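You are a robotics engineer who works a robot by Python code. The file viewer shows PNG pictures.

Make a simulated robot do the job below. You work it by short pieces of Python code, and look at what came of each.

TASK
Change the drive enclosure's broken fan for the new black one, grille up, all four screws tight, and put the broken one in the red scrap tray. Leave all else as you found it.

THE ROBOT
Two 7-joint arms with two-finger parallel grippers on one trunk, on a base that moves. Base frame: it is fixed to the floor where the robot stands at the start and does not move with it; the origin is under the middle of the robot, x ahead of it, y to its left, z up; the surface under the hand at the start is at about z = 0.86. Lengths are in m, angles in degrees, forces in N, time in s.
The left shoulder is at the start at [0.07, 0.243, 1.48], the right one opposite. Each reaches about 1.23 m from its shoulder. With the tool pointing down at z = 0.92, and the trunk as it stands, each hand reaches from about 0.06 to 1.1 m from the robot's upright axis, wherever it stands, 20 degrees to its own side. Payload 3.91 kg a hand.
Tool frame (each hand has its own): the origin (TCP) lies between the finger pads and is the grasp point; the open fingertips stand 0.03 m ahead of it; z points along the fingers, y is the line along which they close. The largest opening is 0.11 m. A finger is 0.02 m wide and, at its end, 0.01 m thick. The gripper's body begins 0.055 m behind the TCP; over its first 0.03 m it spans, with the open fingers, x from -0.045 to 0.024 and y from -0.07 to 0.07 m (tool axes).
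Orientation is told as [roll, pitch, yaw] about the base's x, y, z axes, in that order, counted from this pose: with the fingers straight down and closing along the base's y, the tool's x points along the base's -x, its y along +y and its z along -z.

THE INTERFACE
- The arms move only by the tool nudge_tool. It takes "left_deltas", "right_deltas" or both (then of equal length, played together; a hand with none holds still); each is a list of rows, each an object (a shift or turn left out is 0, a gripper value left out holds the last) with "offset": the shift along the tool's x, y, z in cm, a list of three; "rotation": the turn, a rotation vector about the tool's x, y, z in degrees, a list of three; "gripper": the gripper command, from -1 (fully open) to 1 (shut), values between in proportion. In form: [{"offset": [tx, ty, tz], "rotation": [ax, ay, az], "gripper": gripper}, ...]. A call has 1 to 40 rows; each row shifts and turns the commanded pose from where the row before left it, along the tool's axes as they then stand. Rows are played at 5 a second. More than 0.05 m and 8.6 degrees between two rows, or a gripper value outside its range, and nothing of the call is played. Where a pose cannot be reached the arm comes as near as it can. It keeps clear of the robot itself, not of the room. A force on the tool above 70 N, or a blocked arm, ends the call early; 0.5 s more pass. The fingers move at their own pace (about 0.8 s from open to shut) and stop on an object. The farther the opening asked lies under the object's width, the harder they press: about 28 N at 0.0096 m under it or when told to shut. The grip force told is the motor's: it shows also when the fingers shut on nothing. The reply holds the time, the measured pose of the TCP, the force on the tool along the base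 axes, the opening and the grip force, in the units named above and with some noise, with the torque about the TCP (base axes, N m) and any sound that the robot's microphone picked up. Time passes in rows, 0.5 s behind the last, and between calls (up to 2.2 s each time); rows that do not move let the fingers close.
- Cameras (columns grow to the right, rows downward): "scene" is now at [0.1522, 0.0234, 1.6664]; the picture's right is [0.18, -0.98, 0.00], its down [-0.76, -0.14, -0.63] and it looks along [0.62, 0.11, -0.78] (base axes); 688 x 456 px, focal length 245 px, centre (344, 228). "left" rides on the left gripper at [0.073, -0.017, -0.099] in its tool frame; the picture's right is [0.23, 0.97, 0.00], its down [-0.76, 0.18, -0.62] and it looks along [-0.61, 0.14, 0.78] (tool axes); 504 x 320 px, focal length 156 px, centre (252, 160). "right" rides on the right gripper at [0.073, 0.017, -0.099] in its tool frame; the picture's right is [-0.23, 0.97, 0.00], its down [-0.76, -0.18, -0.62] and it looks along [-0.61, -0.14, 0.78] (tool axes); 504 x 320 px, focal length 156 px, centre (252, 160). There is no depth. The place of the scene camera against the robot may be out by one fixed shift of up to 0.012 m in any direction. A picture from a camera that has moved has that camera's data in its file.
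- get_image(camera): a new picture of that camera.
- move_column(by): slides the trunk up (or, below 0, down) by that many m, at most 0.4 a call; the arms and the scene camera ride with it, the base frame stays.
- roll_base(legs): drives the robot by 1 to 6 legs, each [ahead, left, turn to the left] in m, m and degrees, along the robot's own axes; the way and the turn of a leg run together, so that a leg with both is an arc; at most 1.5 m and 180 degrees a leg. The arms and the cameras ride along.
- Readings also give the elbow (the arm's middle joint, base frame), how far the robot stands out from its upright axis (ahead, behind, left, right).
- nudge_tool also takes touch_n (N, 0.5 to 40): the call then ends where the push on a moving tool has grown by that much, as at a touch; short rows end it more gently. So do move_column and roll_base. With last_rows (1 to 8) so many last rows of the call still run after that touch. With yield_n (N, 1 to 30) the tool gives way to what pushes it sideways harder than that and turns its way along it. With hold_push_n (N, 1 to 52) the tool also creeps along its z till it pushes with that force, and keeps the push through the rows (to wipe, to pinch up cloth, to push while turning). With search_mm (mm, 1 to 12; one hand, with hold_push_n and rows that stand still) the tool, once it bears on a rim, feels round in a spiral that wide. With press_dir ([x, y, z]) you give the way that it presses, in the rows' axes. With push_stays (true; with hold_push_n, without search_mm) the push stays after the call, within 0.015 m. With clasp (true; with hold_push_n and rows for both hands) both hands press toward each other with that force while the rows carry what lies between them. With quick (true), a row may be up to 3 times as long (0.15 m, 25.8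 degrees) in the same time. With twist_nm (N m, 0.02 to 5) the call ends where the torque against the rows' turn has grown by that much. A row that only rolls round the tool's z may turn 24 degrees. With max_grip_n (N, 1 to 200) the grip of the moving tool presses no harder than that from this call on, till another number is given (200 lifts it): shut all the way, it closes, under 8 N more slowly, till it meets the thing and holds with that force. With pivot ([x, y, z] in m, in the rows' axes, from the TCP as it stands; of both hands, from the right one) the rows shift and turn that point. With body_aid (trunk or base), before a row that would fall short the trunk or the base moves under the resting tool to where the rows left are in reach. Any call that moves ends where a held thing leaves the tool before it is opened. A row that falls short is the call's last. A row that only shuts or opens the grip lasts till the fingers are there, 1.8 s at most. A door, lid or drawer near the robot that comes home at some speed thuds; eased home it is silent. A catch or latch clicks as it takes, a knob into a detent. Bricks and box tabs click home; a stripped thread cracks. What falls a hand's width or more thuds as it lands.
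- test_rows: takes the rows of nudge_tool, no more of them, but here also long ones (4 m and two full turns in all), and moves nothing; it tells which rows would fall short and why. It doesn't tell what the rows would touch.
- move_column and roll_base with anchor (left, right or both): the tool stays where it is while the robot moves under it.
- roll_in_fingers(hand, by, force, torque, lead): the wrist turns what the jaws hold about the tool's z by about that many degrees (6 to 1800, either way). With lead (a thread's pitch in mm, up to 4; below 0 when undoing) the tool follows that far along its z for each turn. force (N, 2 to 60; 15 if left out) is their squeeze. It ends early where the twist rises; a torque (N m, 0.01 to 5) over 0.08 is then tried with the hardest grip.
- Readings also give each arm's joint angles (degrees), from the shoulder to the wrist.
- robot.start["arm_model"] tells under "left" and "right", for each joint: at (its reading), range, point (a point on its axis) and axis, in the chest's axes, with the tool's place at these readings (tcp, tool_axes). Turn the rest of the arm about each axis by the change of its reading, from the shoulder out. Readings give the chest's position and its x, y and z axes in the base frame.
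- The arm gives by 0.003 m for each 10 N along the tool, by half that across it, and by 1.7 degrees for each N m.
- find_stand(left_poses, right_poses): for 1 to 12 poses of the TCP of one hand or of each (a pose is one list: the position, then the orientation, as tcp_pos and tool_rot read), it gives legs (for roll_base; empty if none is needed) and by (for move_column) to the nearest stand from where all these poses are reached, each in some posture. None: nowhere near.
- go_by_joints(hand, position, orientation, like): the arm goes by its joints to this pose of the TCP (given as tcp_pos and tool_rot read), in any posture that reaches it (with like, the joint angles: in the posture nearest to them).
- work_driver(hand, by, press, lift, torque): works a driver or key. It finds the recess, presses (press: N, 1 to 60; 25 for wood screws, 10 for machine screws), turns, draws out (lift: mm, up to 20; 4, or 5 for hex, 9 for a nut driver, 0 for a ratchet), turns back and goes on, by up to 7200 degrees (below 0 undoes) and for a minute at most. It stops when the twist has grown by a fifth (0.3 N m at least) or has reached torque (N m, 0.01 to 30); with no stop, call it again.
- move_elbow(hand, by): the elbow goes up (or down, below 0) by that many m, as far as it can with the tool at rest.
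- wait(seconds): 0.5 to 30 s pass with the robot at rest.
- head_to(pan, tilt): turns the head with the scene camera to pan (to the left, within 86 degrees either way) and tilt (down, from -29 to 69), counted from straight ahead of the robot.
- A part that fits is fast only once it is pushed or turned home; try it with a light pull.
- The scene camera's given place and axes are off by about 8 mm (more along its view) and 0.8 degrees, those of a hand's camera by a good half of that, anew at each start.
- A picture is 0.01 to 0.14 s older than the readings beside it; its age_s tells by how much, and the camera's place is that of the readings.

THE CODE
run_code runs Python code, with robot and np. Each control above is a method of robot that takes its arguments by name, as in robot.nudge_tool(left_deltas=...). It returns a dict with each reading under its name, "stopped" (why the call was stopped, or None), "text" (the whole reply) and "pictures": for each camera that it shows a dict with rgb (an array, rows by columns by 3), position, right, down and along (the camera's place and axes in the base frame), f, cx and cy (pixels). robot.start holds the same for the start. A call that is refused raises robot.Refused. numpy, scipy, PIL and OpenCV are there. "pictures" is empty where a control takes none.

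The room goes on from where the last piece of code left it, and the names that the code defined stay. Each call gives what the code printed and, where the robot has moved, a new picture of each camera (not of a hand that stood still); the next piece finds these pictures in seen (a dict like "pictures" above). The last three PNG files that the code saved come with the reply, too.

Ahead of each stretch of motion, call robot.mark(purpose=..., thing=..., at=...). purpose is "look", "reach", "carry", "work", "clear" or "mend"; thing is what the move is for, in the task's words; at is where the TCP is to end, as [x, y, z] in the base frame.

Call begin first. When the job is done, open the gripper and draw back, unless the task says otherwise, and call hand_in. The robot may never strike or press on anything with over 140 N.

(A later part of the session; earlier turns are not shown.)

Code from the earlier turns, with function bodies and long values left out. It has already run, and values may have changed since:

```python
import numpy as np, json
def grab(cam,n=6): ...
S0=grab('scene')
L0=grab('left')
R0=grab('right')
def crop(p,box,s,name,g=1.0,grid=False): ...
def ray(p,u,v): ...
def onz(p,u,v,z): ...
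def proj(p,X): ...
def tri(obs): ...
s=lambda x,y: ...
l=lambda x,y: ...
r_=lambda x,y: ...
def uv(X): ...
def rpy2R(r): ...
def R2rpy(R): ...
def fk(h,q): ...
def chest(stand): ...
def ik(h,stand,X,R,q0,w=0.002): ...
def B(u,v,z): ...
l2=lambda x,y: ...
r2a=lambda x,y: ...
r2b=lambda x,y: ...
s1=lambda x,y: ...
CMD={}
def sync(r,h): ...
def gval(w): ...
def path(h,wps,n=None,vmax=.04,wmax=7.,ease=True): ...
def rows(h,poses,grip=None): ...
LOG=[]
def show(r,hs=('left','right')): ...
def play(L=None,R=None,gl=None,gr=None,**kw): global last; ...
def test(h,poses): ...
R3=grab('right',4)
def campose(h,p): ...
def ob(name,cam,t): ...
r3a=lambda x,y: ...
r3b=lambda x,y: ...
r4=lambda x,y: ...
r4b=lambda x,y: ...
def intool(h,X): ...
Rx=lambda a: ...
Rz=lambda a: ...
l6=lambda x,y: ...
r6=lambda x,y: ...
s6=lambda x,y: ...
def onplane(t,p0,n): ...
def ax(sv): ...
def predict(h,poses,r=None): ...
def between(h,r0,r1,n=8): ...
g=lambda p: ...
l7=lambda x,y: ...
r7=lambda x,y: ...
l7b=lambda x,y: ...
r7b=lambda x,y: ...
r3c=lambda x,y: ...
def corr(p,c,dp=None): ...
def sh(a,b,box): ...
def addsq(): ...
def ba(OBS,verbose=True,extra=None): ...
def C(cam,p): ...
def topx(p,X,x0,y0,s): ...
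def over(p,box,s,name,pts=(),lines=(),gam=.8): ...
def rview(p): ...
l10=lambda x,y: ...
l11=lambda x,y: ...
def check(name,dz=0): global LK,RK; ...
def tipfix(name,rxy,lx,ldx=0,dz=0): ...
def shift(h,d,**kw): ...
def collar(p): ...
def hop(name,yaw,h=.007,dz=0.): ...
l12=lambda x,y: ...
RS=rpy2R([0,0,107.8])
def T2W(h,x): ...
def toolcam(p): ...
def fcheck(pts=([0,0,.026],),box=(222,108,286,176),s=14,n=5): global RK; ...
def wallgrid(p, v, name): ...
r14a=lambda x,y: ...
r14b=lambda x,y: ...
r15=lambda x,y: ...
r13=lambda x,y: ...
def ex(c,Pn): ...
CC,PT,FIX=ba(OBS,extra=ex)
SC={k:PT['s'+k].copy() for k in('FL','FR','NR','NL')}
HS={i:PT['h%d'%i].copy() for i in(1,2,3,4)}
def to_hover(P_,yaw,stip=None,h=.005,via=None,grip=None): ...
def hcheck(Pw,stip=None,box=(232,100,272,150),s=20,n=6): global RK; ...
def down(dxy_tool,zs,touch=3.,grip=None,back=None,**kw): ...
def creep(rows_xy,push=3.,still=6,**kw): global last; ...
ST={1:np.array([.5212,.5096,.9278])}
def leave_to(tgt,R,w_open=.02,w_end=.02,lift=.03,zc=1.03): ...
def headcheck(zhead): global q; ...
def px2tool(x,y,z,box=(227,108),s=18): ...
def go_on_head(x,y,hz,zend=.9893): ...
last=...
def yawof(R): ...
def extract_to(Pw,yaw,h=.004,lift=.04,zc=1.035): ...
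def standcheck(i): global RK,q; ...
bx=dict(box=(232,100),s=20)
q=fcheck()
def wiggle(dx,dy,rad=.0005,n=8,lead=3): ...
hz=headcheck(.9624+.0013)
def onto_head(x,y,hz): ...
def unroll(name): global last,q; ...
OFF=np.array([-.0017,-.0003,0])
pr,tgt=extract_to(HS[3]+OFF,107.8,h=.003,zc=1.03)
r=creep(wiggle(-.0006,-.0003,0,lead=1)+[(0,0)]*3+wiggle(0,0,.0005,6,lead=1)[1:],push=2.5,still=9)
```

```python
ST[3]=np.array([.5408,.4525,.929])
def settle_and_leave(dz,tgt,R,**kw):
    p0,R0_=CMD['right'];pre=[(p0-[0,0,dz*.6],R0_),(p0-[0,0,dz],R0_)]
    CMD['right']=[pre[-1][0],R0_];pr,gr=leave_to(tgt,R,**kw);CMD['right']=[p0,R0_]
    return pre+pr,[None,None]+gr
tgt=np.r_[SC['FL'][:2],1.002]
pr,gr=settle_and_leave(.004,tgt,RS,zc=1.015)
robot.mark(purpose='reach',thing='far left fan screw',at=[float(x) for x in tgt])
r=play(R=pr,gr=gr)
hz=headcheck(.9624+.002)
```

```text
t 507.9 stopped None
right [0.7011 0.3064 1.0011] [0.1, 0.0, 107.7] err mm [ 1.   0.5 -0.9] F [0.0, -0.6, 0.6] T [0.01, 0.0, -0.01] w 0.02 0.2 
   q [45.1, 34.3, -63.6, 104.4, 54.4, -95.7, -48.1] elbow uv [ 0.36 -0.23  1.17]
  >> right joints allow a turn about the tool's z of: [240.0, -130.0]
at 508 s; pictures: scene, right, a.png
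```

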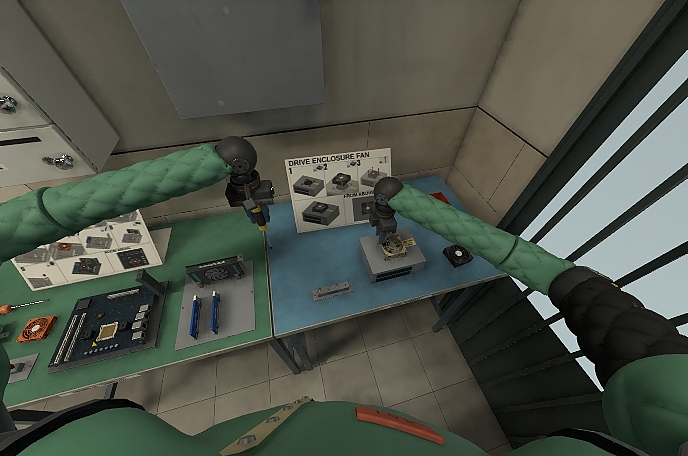

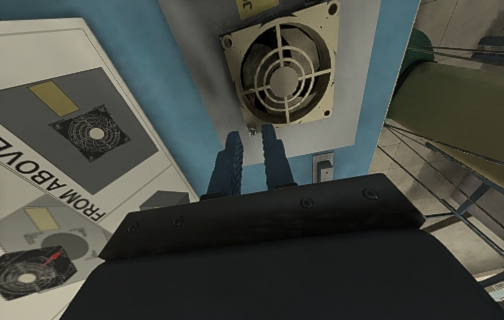

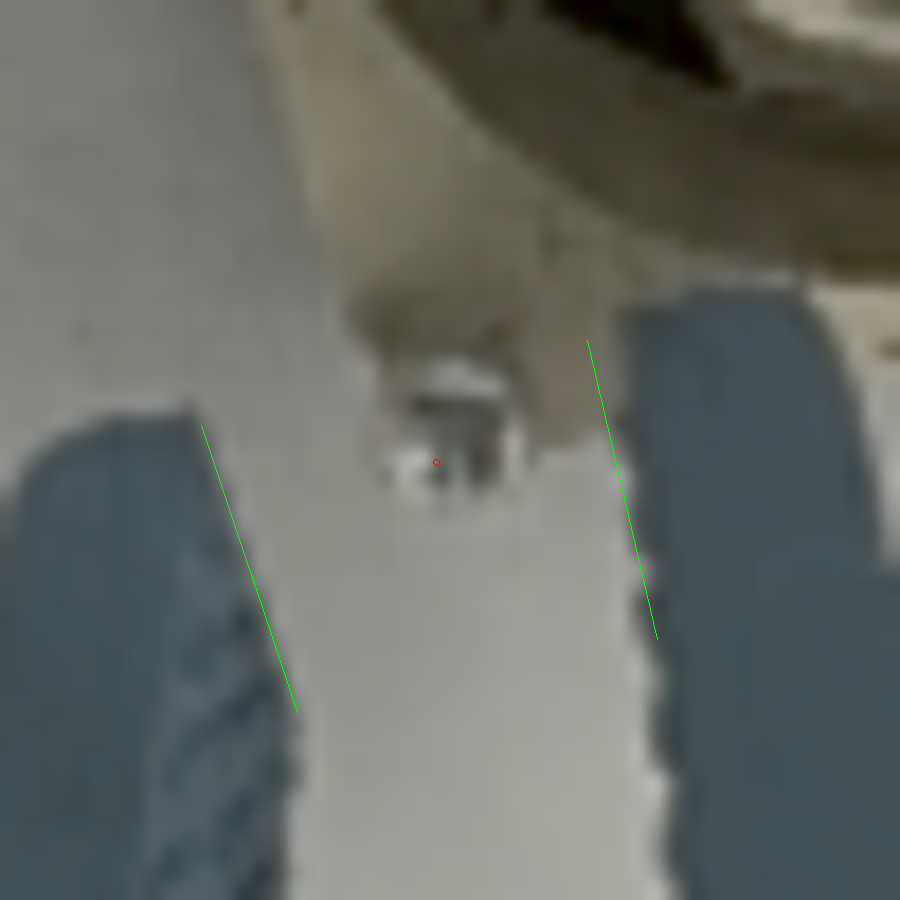

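```python
R20=RK
r=onto_head(455,445,hz)
if 'touch' in r['text'] and r['right_tcp_pos'][2]<.9915: r=unroll('far left fan screw')
```

```text
offset mm [ 0.6  0.7 36.7]
t 510.1 stopped None
right [0.6987 0.3058 0.9911] [0.2, 0.0, 108.2] err mm [-1.9  0.2  4.1] F [-0.1, -0.5, 0.2] T [0.0, 0.01, -0.01] w 0.016 0.1 
   q [44.7, 34.3, -64.0, 103.8, 53.9, -94.9, -48.9] elbow uv [ 0.36 -0.23  1.16]
  >> right joints allow a turn about the tool's z of: [250.0, -130.0]
  >> a touch in row 7; it went on from row 13
t 541.1 stopped it has come off its thread and is still held
right [0.701  0.3037 0.9974] [-0.4, -0.3, -141.9] err mm [ 0.4 -1.9  6.3] F [1.0, 0.4, 1.1] T [-0.02, -0.02, 0.0] w 0.0082 20.3 
   q [57.7, 37.8, -80.4, 104.1, 63.1, -85.5, -152.9] elbow uv [ 0.39 -0.27  1.25]
  >> fingers rolled: -470.0
  >> strokes: 4
  >> stopped: it has come off its thread and is still held
at 541 s; pictures: scene, right, a.png
```

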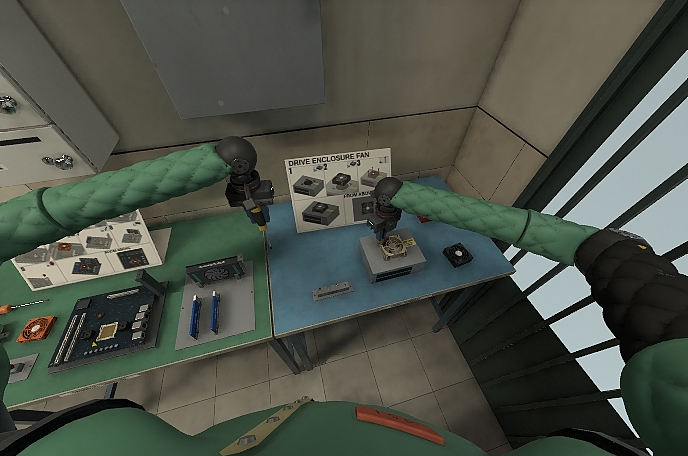

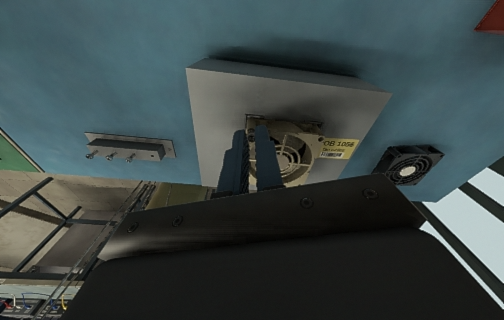

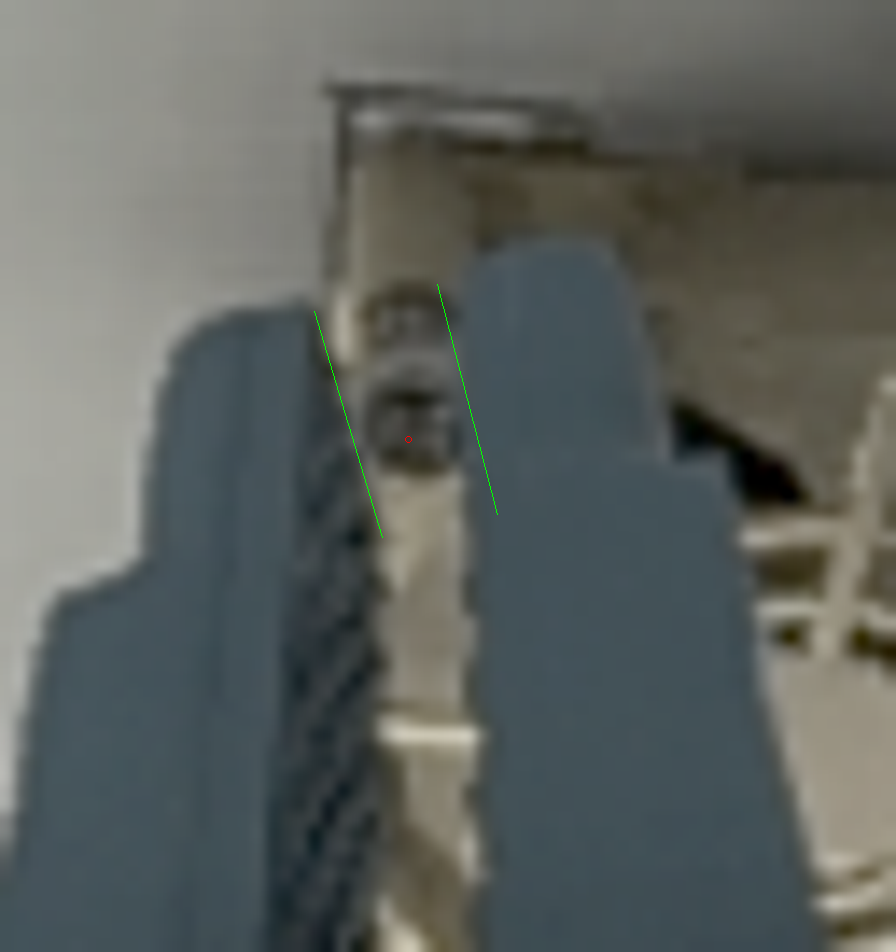

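```python
pr,tgt=extract_to(HS[4]+OFF,107.8,h=.003,zc=1.03)
robot.mark(purpose='carry',thing='far left fan screw to the screw stand',at=[float(x) for x in tgt])
r=play(R=pr)
standcheck(4)
```

```text
t 545.4 stopped None
right [0.5489 0.4247 0.9503] [-0.1, -0.2, 107.8] err mm [-0.4  1.1  0. ] F [0.9, -0.1, 0.4] T [0.02, 0.03, 0.01] w 0.0082 21.5 
   q [37.5, 27.6, -70.9, 113.7, 44.3, -98.0, -33.3] elbow uv [ 0.35 -0.17  1.1 ]
  >> right joints allow a turn about the tool's z of: [230.0, -170.0]
hole by reading [ 1.7 -1.6 62.8]
at 545 s; pictures: scene, right, a.png
```

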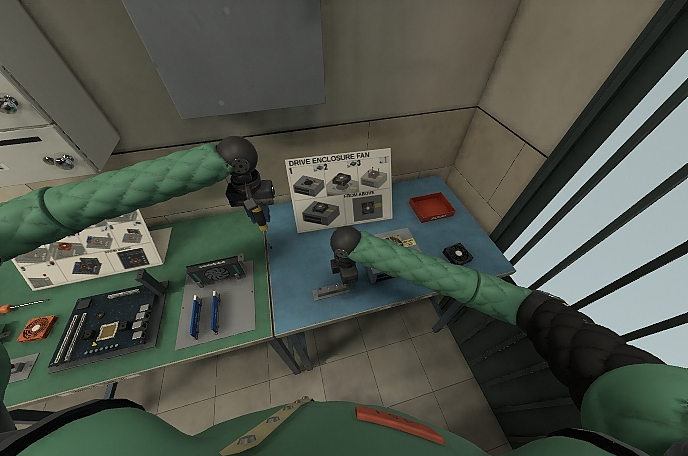

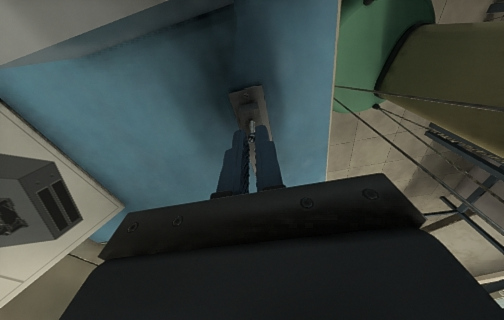

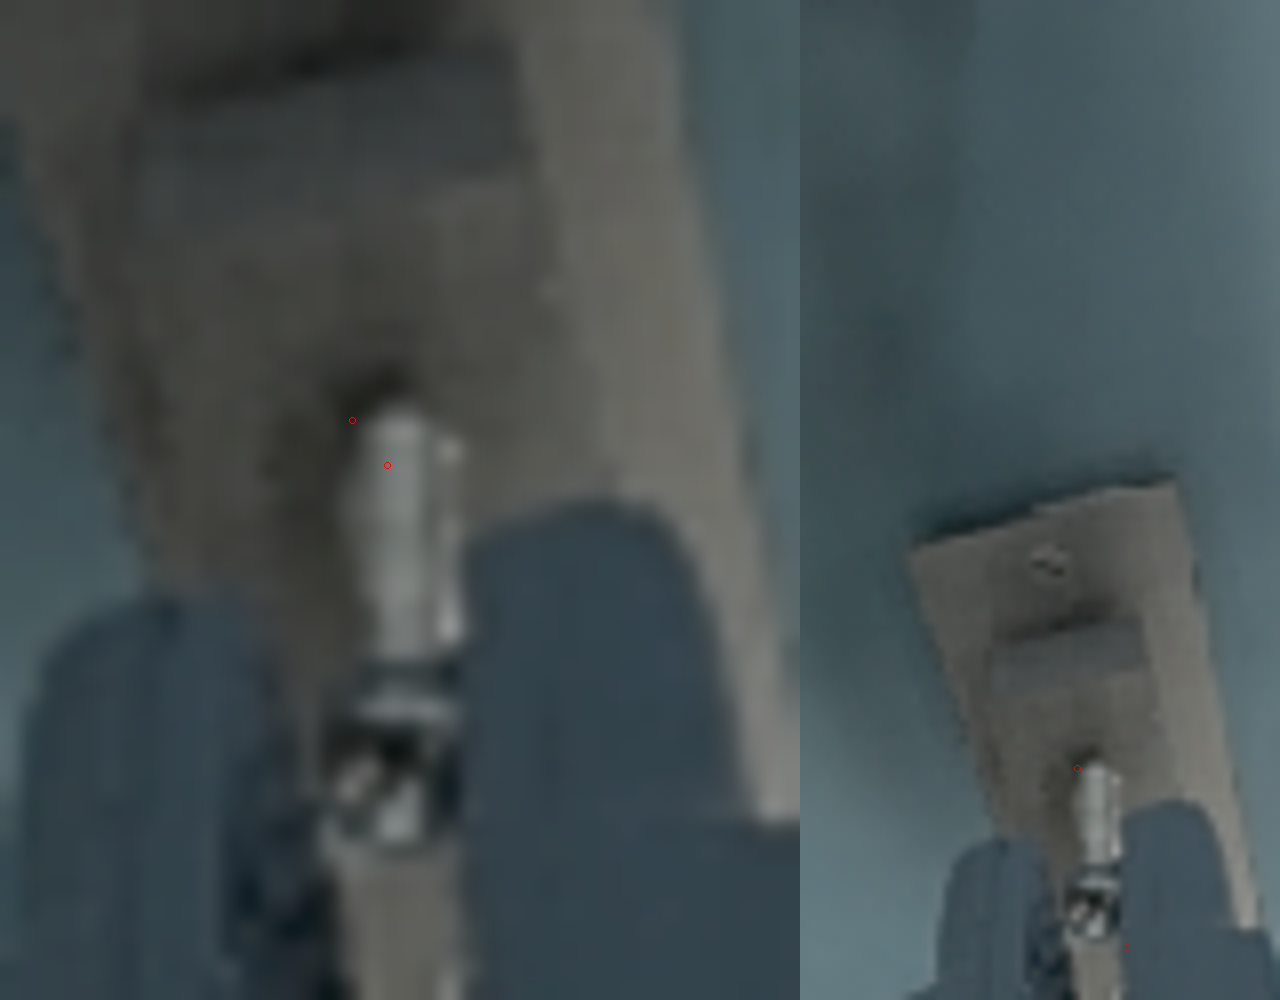

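```python
e=px2tool(376,405,.0628,**bx)-px2tool(402,441,.0593,**bx);print(e)
r=creep(wiggle(e[0],e[1],0,lead=1)+[(0,0)]*3+wiggle(0,0,.0005,6,lead=1)[1:],push=2.5,still=9)
standcheck(4)
```

```text
[ 0.0008 -0.0013  0.0035]
t 549.6 stopped None
right [0.5494 0.4241 0.9343] [-0.2, -0.1, 107.9] err mm [  0.1   0.5 -16. ] F [0.3, -0.6, -0.8] T [0.0, 0.0, -0.01] w 0.0082 20.9 
   q [37.0, 27.6, -71.5, 112.4, 43.4, -96.5, -34.0] elbow uv [ 0.35 -0.16  1.09]
  >> right joints allow a turn about the tool's z of: [210.0, -170.0]
hole by reading [ 0.8 -1.3 46.8]
at 550 s; pictures: scene, right, a.png
```

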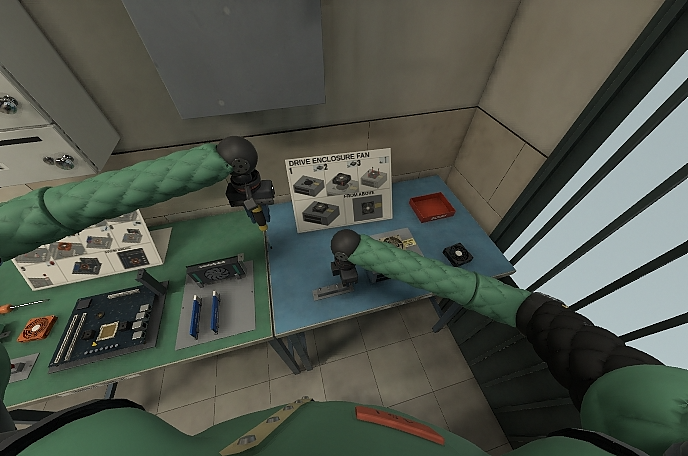

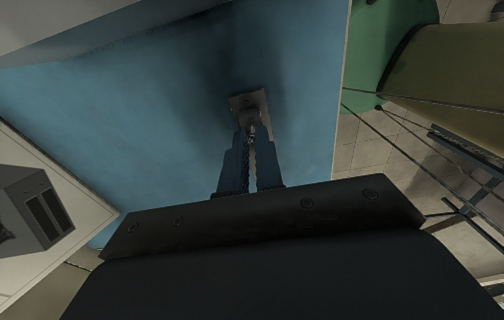

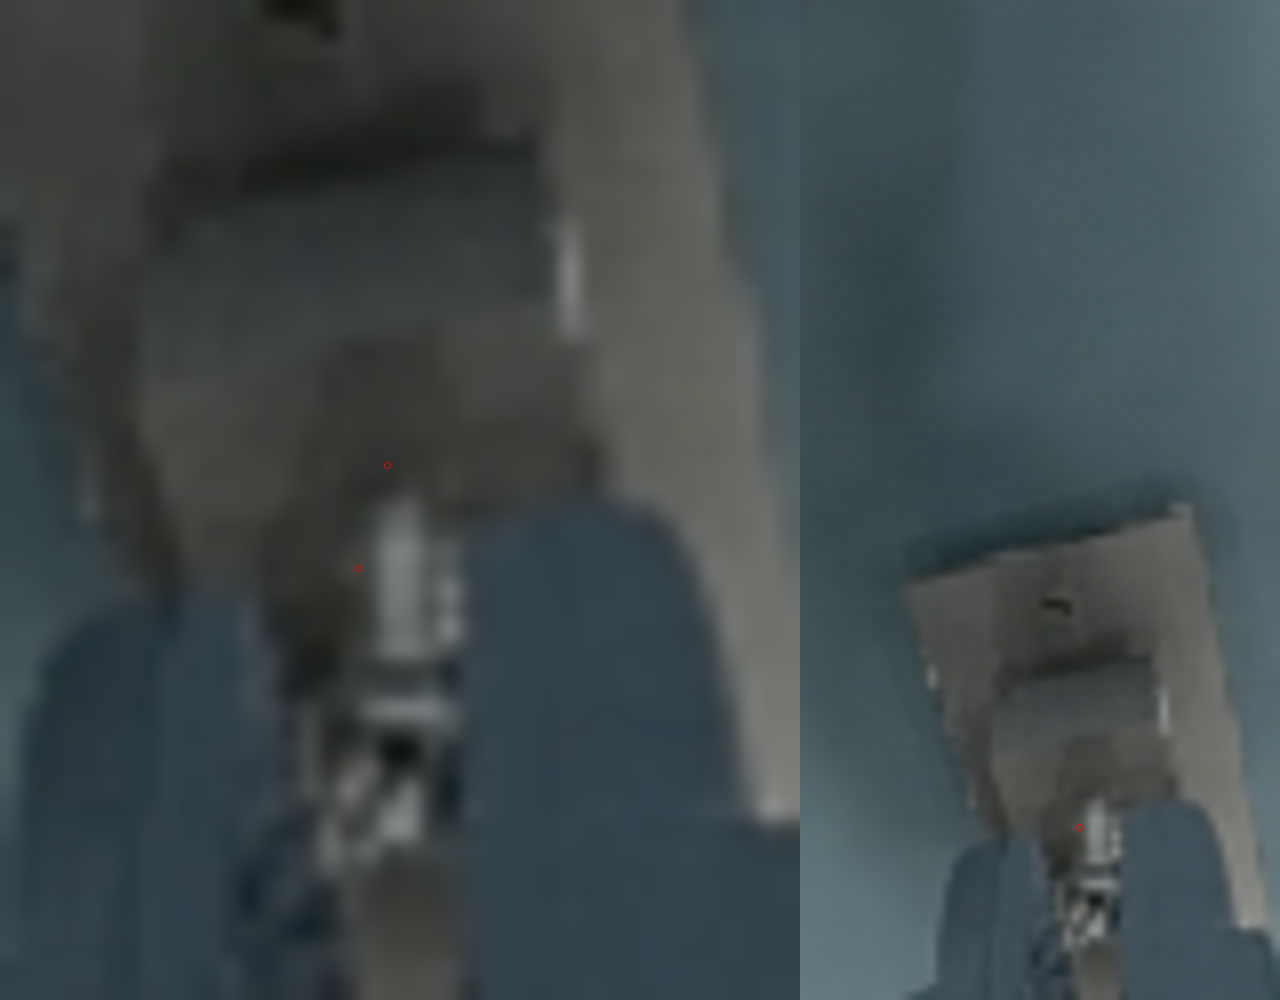

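```python
ST[4]=np.array([.5494,.4241,.929])
FC=np.mean(list(SC.values()),0);d=(SC['FL']+SC['FR']-SC['NL']-SC['NR']);d2=(SC['FL']+SC['NL']-SC['FR']-SC['NR'])
FY=(np.degrees(np.arctan2(d[1],d[0]))+np.degrees(np.arctan2(d2[1],d2[0]))-90)/2;print(FC,FY)
tgt=np.r_[FC[:2],1.005]
pr,gr=settle_and_leave(.004,tgt,rpy2R([0,0,FY]),zc=1.02,w_end=.102)
gr[5]=gval(.03);gr[6]=gval(.05);gr[7]=gval(.08)
robot.mark(purpose='reach',thing='broken fan',at=[float(FC[0]),float(FC[1]),.97])
r=play(R=pr,gr=gr)
R21=grab('right',5);S21=grab('scene',3)
q=toolcam(R21);Rt=rpy2R(last['right_tool_rot']);pt=np.array(last['right_tcp_pos'])
over(q,(180,70,330,190),7,'a.png',pts=[Rt.T@(np.r_[X[:2],.9598]-pt) for X in list(SC.values())+[FC]],gam=.7)
crop(S21,(400,180,490,280),9,'b.png')
```

```text
[0.6774 0.2608 0.9624] 18.18872534854198
t 553.9 stopped None
right [0.6771 0.2617 1.0048] [-0.2, 0.1, 18.1] err mm [-0.3  0.9 -0.2] F [0.1, -0.5, 1.4] T [-0.01, 0.02, 0.0] w 0.1018 0.0 
   q [34.1, 34.7, -50.0, 108.6, 48.3, -102.3, 34.9] elbow uv [ 0.3  -0.22  1.12]
  >> right joints allow a turn about the tool's z of: [150.0, -220.0]
at 554 s; pictures: scene, right, a.png, b.png
```

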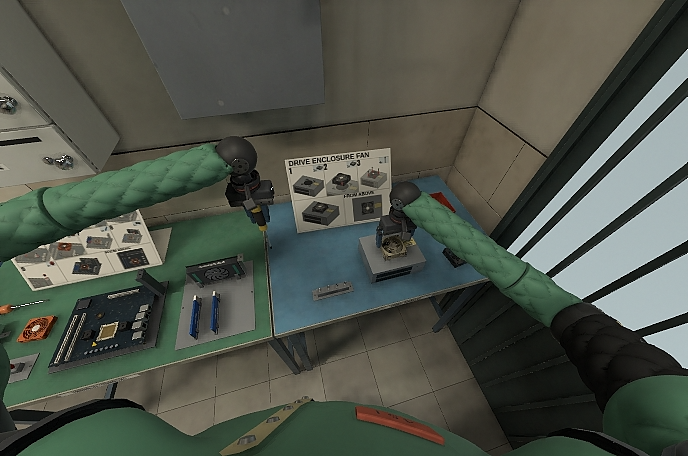

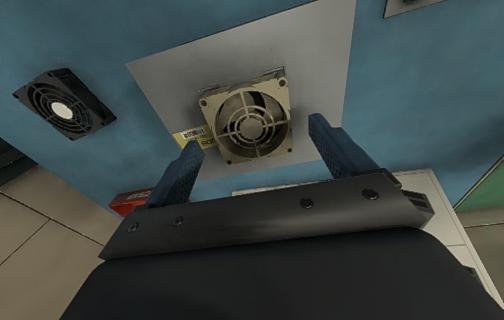

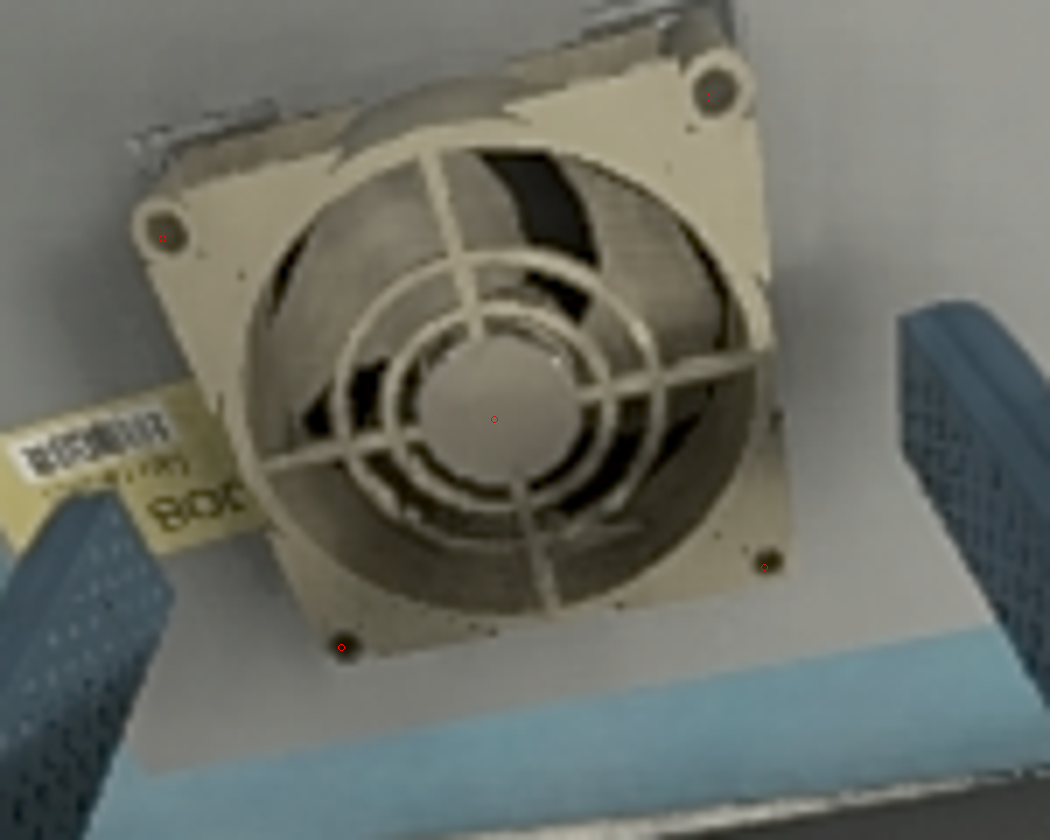

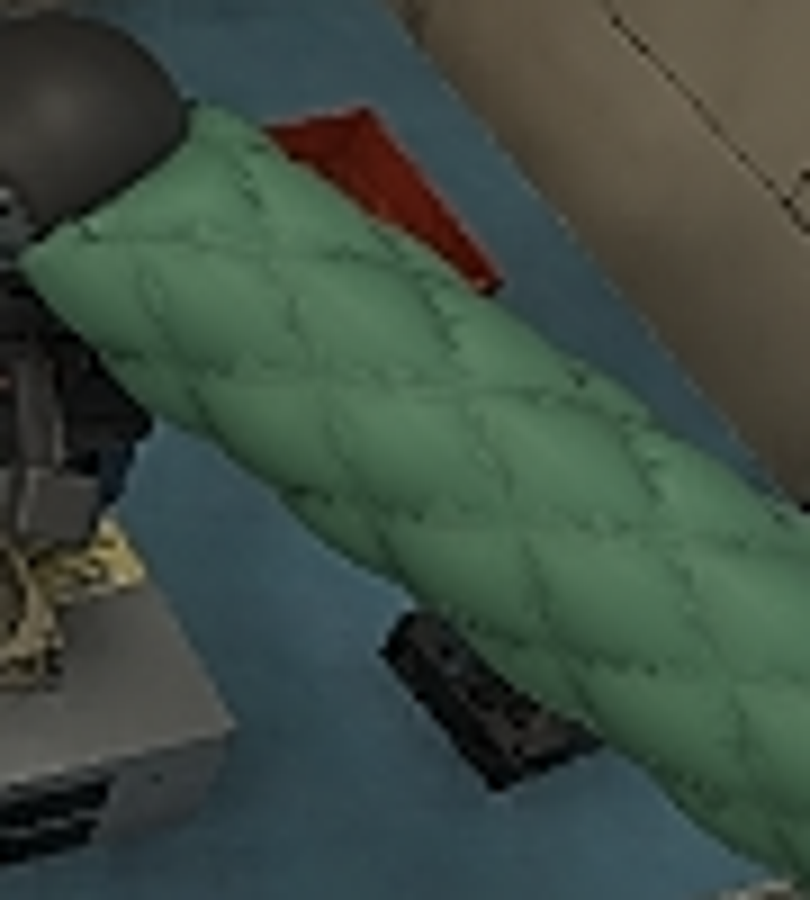

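```python
RFAN=rpy2R([0,0,FY])
pr=path('right',[(np.r_[FC[:2],.970]+[-.0005,0,0],RFAN)],vmax=.015)
r=play(R=pr+[pr[-1]],gr=[None]*len(pr)+[1.0])
R22=grab('right',5);GRIP_OLD=dict(r)
s0=lambda x,y:(S0,200+x/5,125+y/5)
for n,xy in dict(FL=(748,320),FR=(915,314),NR=(946,410),NL=(765,425)).items(): print(n,uv(onz(*s0(*xy),.89)))
print('NL rim',uv(tri([(C('right',R0),250+657/4,541/4),(C('left',L0),130/4,512/4)])[0]), 'NL foot',uv(tri([(C('right',R0),250+592/4,502/4),(C('left',L0),186/4,490/4)])[0]))
crop(R3,(60,140,180,215),9,'a.png',.7)
q=toolcam(R22);crop(R22,(170,90,340,200),7,'b.png',.7)
```

```text
t 556.4 stopped None
right [0.6776 0.261  0.9689] [0.0, 0.3, 18.1] err mm [ 0.7  0.2 -1.1] F [-0.5, -2.4, 1.1] T [-0.05, 0.02, -0.05] w 0.0794 28.1 
   q [32.7, 34.3, -50.9, 106.2, 46.6, -99.6, 33.7] elbow uv [ 0.29 -0.21  1.11]
  >> right joints allow a turn about the tool's z of: [160.0, -220.0]
FL [ 1.0051 -0.1615  0.89  ]
FR [ 0.994  -0.3184  0.89  ]
NR [ 0.8684 -0.3172  0.89  ]
NL [ 0.8703 -0.1572  0.89  ]
NL rim [ 0.8678 -0.1702  0.8943] NL foot [ 0.8683 -0.1705  0.862 ]
at 556 s; pictures: scene, right, a.png, b.png
```

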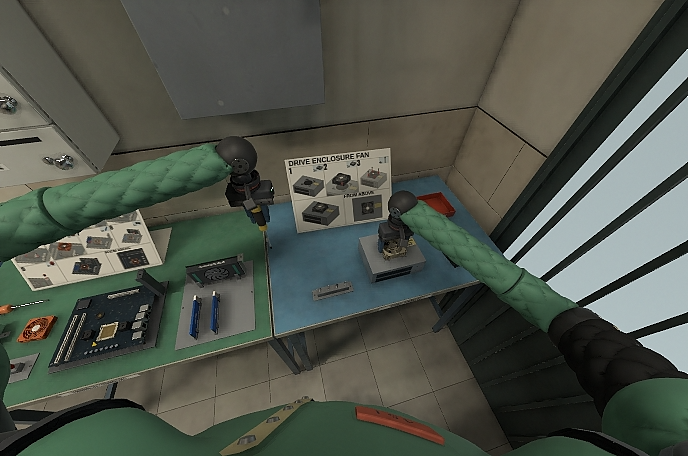

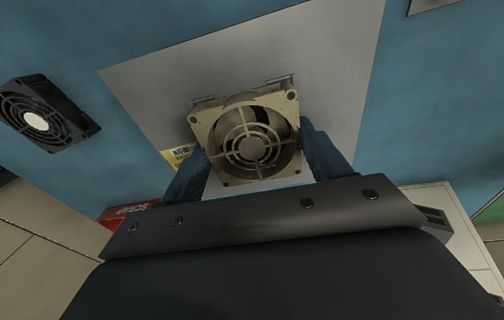

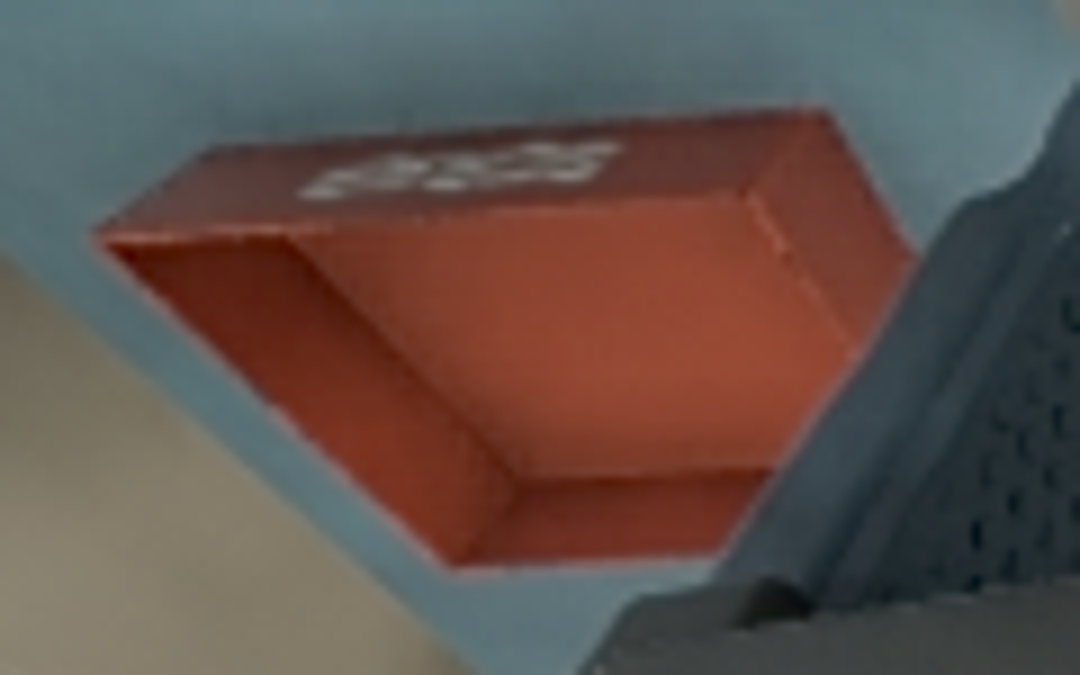

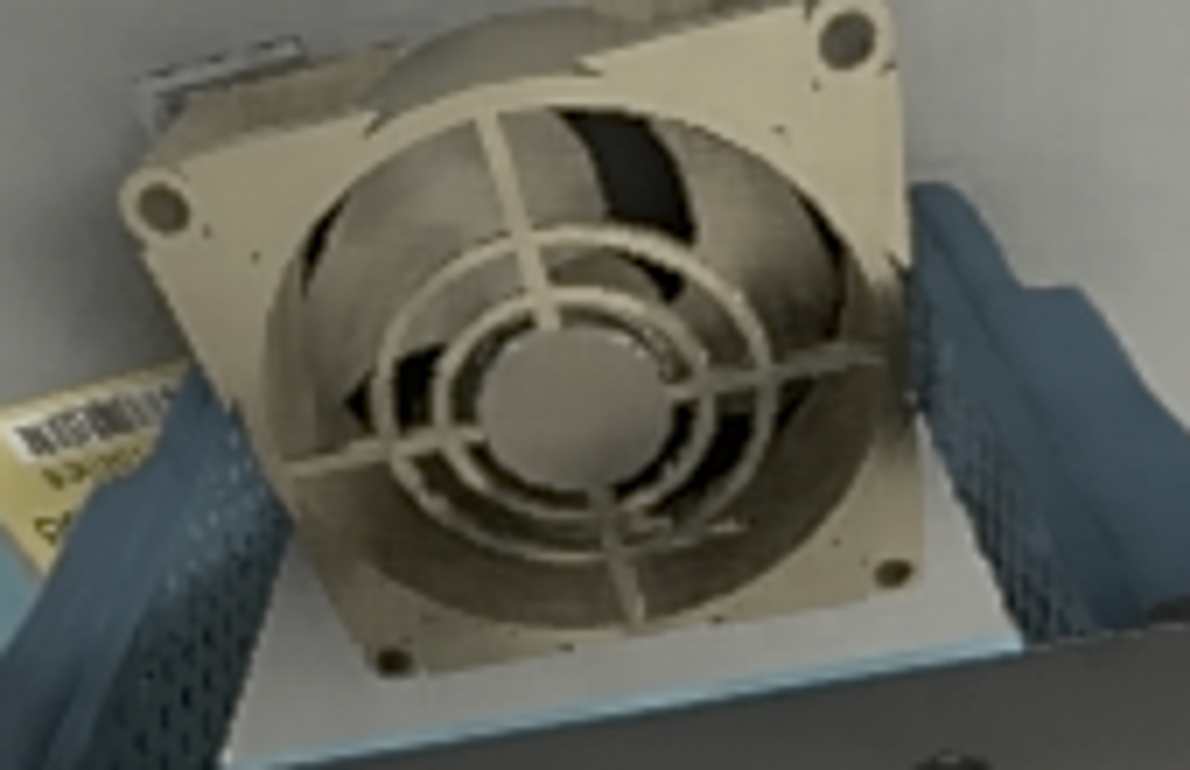

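```python
q3=FIX(R3);c=[onz(q3,60+x/9,140+y/9,.894) for x,y in[(90,237),(748,190),(452,575)]]
for X in c: print(uv(X))
TC=(c[1]+c[2])/2;print('tray centre',TC,uv(TC))
robot.mark(purpose='carry',thing='broken fan to the red scrap tray',at=[float(TC[0]),float(TC[1]),.898])
p0=CMD['right'][0]
pr=path('right',[(p0+[0,0,.018],RFAN),(p0+[.02,-.015,.05],RFAN),(p0+[.06,-.05,.062],RFAN)],vmax=.02)
print(predict('right',pr+path('right',[(np.r_[TC[:2],.9],RFAN)])[3:])[-1])
r=play(R=pr)
R23=grab('right',5)
crop(R23,(220,0,420,130),6,'a.png',.8)
```

```text
[ 0.8701 -0.3296  0.894 ]
[ 0.8666 -0.1703  0.894 ]
[ 1.0007 -0.3283  0.894 ]
tray centre [0.9651 0.0481 0.894 ] [ 0.9336 -0.2493  0.894 ]
(array([ 51.6576,  24.598 , -49.1244,  47.2191,  50.2437, -81.4013,  -5.1129]), array([ 0.4476, -0.1804,  1.1881]))
t 558.5 stopped None
right [0.7378 0.2106 1.0315] [0.0, 0.2, 18.1] err mm [ 0.9 -0.2 -0.5] F [0.0, -0.4, -0.5] T [0.0, 0.03, 0.0] w 0.0794 27.6 
   q [38.3, 36.3, -47.8, 102.9, 51.9, -102.0, 28.8] elbow uv [ 0.31 -0.24  1.14]
  >> right joints allow a turn about the tool's z of: [160.0, -210.0]
at 558 s; pictures: scene, right, a.png
```

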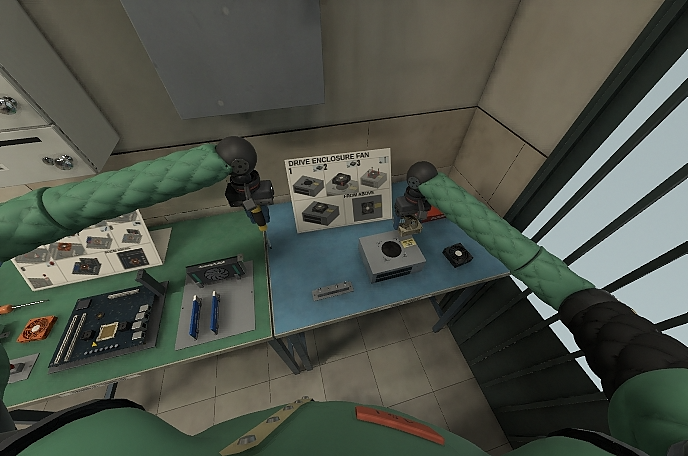

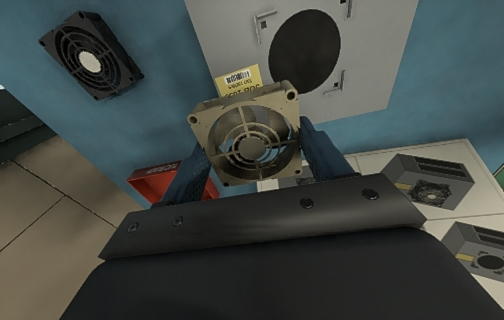

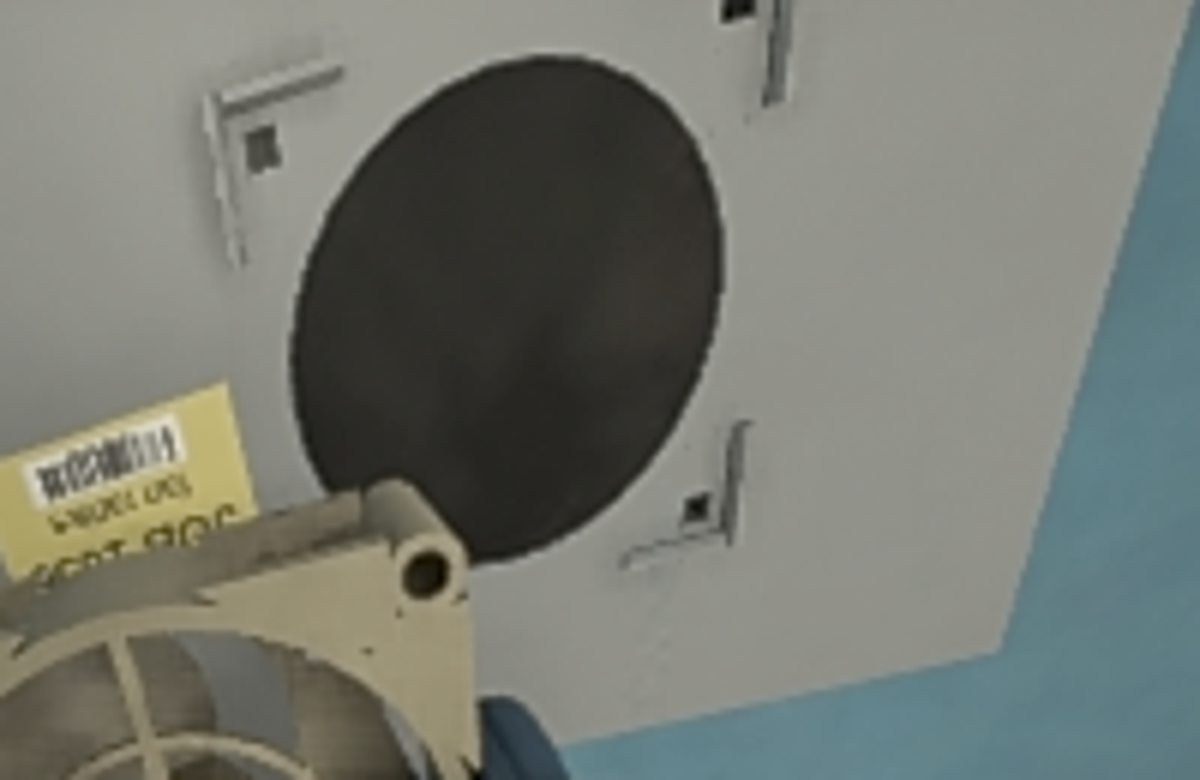

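```python
RT=rpy2R([0,0,18.8])
pr=path('right',[([.90,.095,1.0],RT),([TC[0]-.003,TC[1]+.002,.95],RT),([TC[0],TC[1],.925],RT)],vmax=.035)
test('right',pr)
r=play(R=pr)
R24=grab('right',3);crop(R24,(100,40,400,220),4,'a.png',.7)
```

```text
every row is in reach
t 561.3 stopped None
right [0.9657 0.0482 0.9223] [0.1, 0.0, 18.6] err mm [ 0.6  0.1 -2.7] F [-0.3, -0.6, -0.9] T [0.03, 0.0, 0.02] w 0.0794 28.7 
   q [51.2, 27.4, -49.0, 53.3, 51.3, -84.0, -3.2] elbow uv [ 0.43 -0.19  1.2 ]
  >> right joints allow a turn about the tool's z of: [210.0, -170.0]
at 561 s; pictures: scene, right, a.png
```

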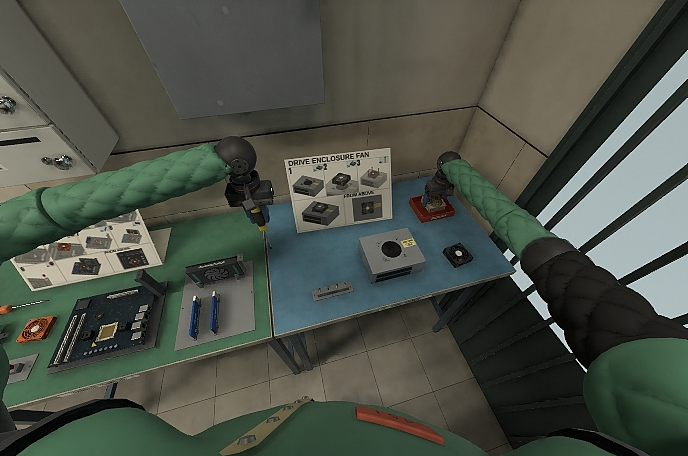

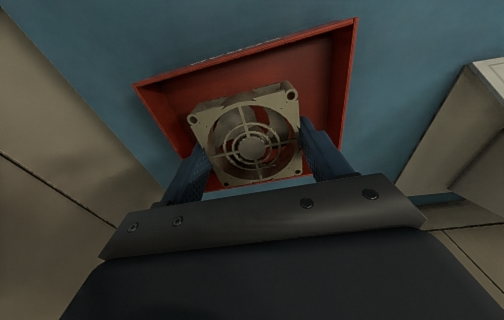

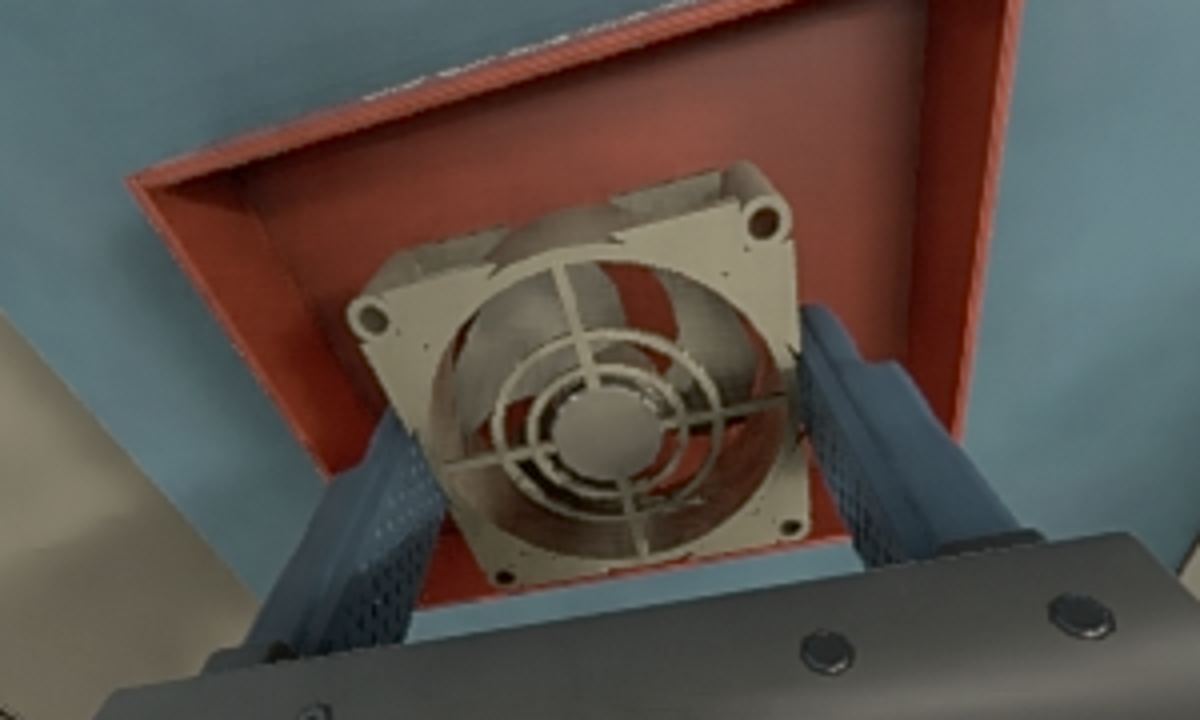

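```python
sync(last,'right')
r=down([0,0],[.917,.912,.907,.903,.900,.898,.896,.894,.892,.890],touch=3.)
NH=[PT[k] for k in('nNR','nNL','nFL','nFR')];NC=np.mean(NH,0);d=NH[2]+NH[3]-NH[0]-NH[1];NY=np.degrees(np.arctan2(d[1],d[0]));print(NC,NY)
tgt=np.r_[NC[:2],.93]
pr,gr=leave_to(tgt,rpy2R([0,0,NY]),w_open=.1,w_end=.102,lift=.045,zc=.955)
o=predict('right',pr);print(o[-1],min(x[1][1] for x in o))
```

```text
t 563.6 stopped stopped in row 9 (right hand): the force on the tool changed by as much as was asked; the commanded pose now lies on the row's line, as far along as the tool got
right [0.9657 0.0477 0.8974] [0.0, 0.1, 18.6] err mm [ 0.  -0.5  7.4] F [0.6, -0.3, -0.4] T [-0.03, 0.02, 0.02] w 0.0794 28.4 
   q [50.8, 26.1, -49.0, 50.3, 50.7, -81.9, -4.5] elbow uv [ 0.44 -0.19  1.19]
  >> right joints allow a turn about the tool's z of: [190.0, -170.0]
  >> stopped in row 9 (right hand): the force on the tool changed by as much as was asked; the commanded pose now lies on the row's line, as far along as the tool got
[ 0.7077 -0.0091  0.8851] 25.56427107944451
(array([ 28.9815,  51.5571, -44.9197,  96.2742,  55.8642, -85.3753,   6.1199]), array([ 0.1822, -0.3142,  1.1811])) -0.3141693047965805
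at 564 s; pictures: scene, right
```

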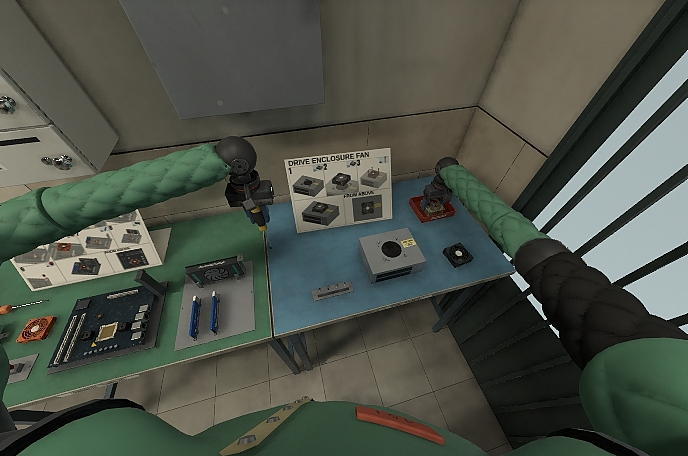

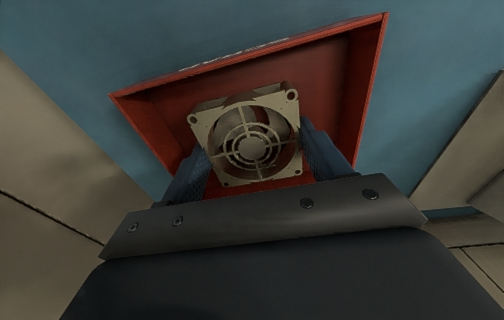

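```python
robot.mark(purpose='reach',thing='new black fan',at=[float(NC[0]),float(NC[1]),.894])
r=play(R=pr,gr=gr)
R25=grab('right',5)
q=toolcam(R25);Rt=rpy2R(last['right_tool_rot']);pt=np.array(last['right_tcp_pos'])
over(q,(180,60,330,185),7,'a.png',pts=[Rt.T@(X-pt) for X in NH+[NC]],gam=.6)
```

```text
t 567.3 stopped None
right [ 0.7079 -0.0098  0.9304] [0.2, 0.2, 25.6] err mm [ 0.2 -0.7  0.4] F [0.3, -0.3, -0.4] T [0.01, 0.0, -0.01] w 0.1021 0.0 
   q [28.0, 51.9, -43.8, 96.8, 56.0, -85.4, 5.8] elbow uv [ 0.17 -0.31  1.18]
  >> right joints allow a turn about the tool's z of: [230.0, -180.0]
at 567 s; pictures: scene, right, a.png
```

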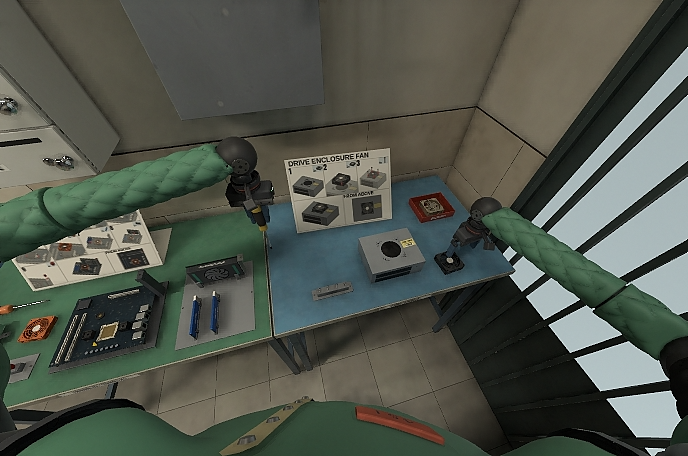

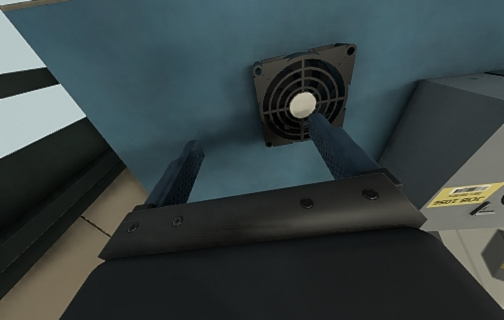

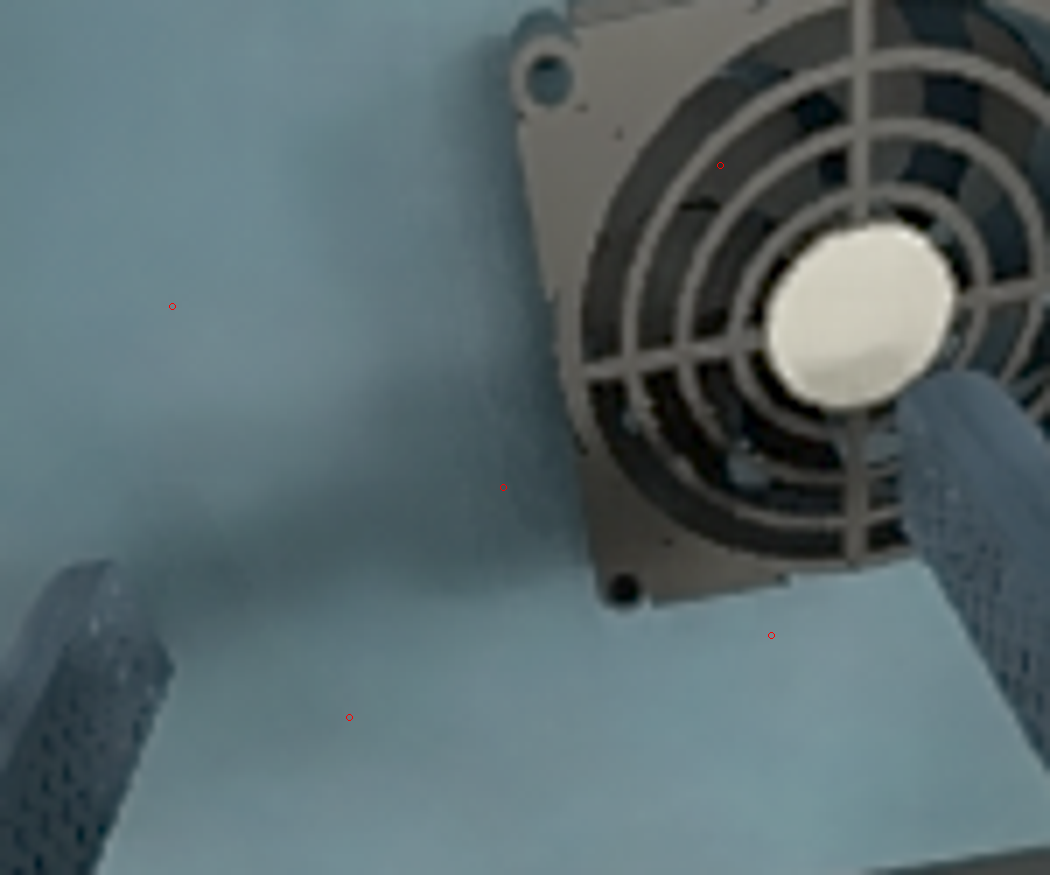

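```python
print(last['text'])
S25=grab('scene',4)
crop(R25,(240,30,370,160),8,'a.png',.6)
a=crop(S25,(300,180,500,310),6,'b.png',.8)
R25b=grab('right',1);print(sh(R25,R25b,(240,30,370,110)))
```

```text
t: 567.3
left_tcp_pos: [0.6211, 0.6769, 1.1588]
left_tool_rot: [0.1, 0.0, 9.9]
left_ft_force: [0.2, 0.3, -0.9]
left_torque: [-0.01, 0.03, 0.01]
left_grip_width: 0.029
left_grip_force: 27.4
left_joint angles: [57.5, 58.6, -67.5, 123.7, 72.8, -93.9, 70.9]
left_elbow: [0.3409, 1.0951, 1.3306]
right_tcp_pos: [0.7079, -0.0098, 0.9304]
right_tool_rot: [0.2, 0.2, 25.6]
right_ft_force: [0.3, -0.3, -0.4]
right_torque: [0.01, 0.0, -0.01]
right_grip_width: 0.1021
right_grip_force: 0.0
right_joint angles: [28.0, 51.9, -43.8, 96.8, 56.0, -85.4, 5.8]
right_elbow: [0.2596, -0.2462, 1.1824]
right joints allow a turn about the tool's z of: [230.0, -180.0]
trunk travel left (down, up): [-0.929, 0.011]
robot x, y, heading: [-0.0007, 0.4097, 0.2]
stands out: [0.765, 0.27, 0.775, 0.752]
chest position: [0.0109, 0.4082, 1.4852]
chest axes: [[1.0, 0.0015, -0.0079], [-0.0015, 1.0, 0.0003], [0.0079, -0.0003, 1.0]]
head pan, tilt: [2.9, 49.9]
[ 0.002 -0.002]
at 567 s; pictures: a.png, b.png
```

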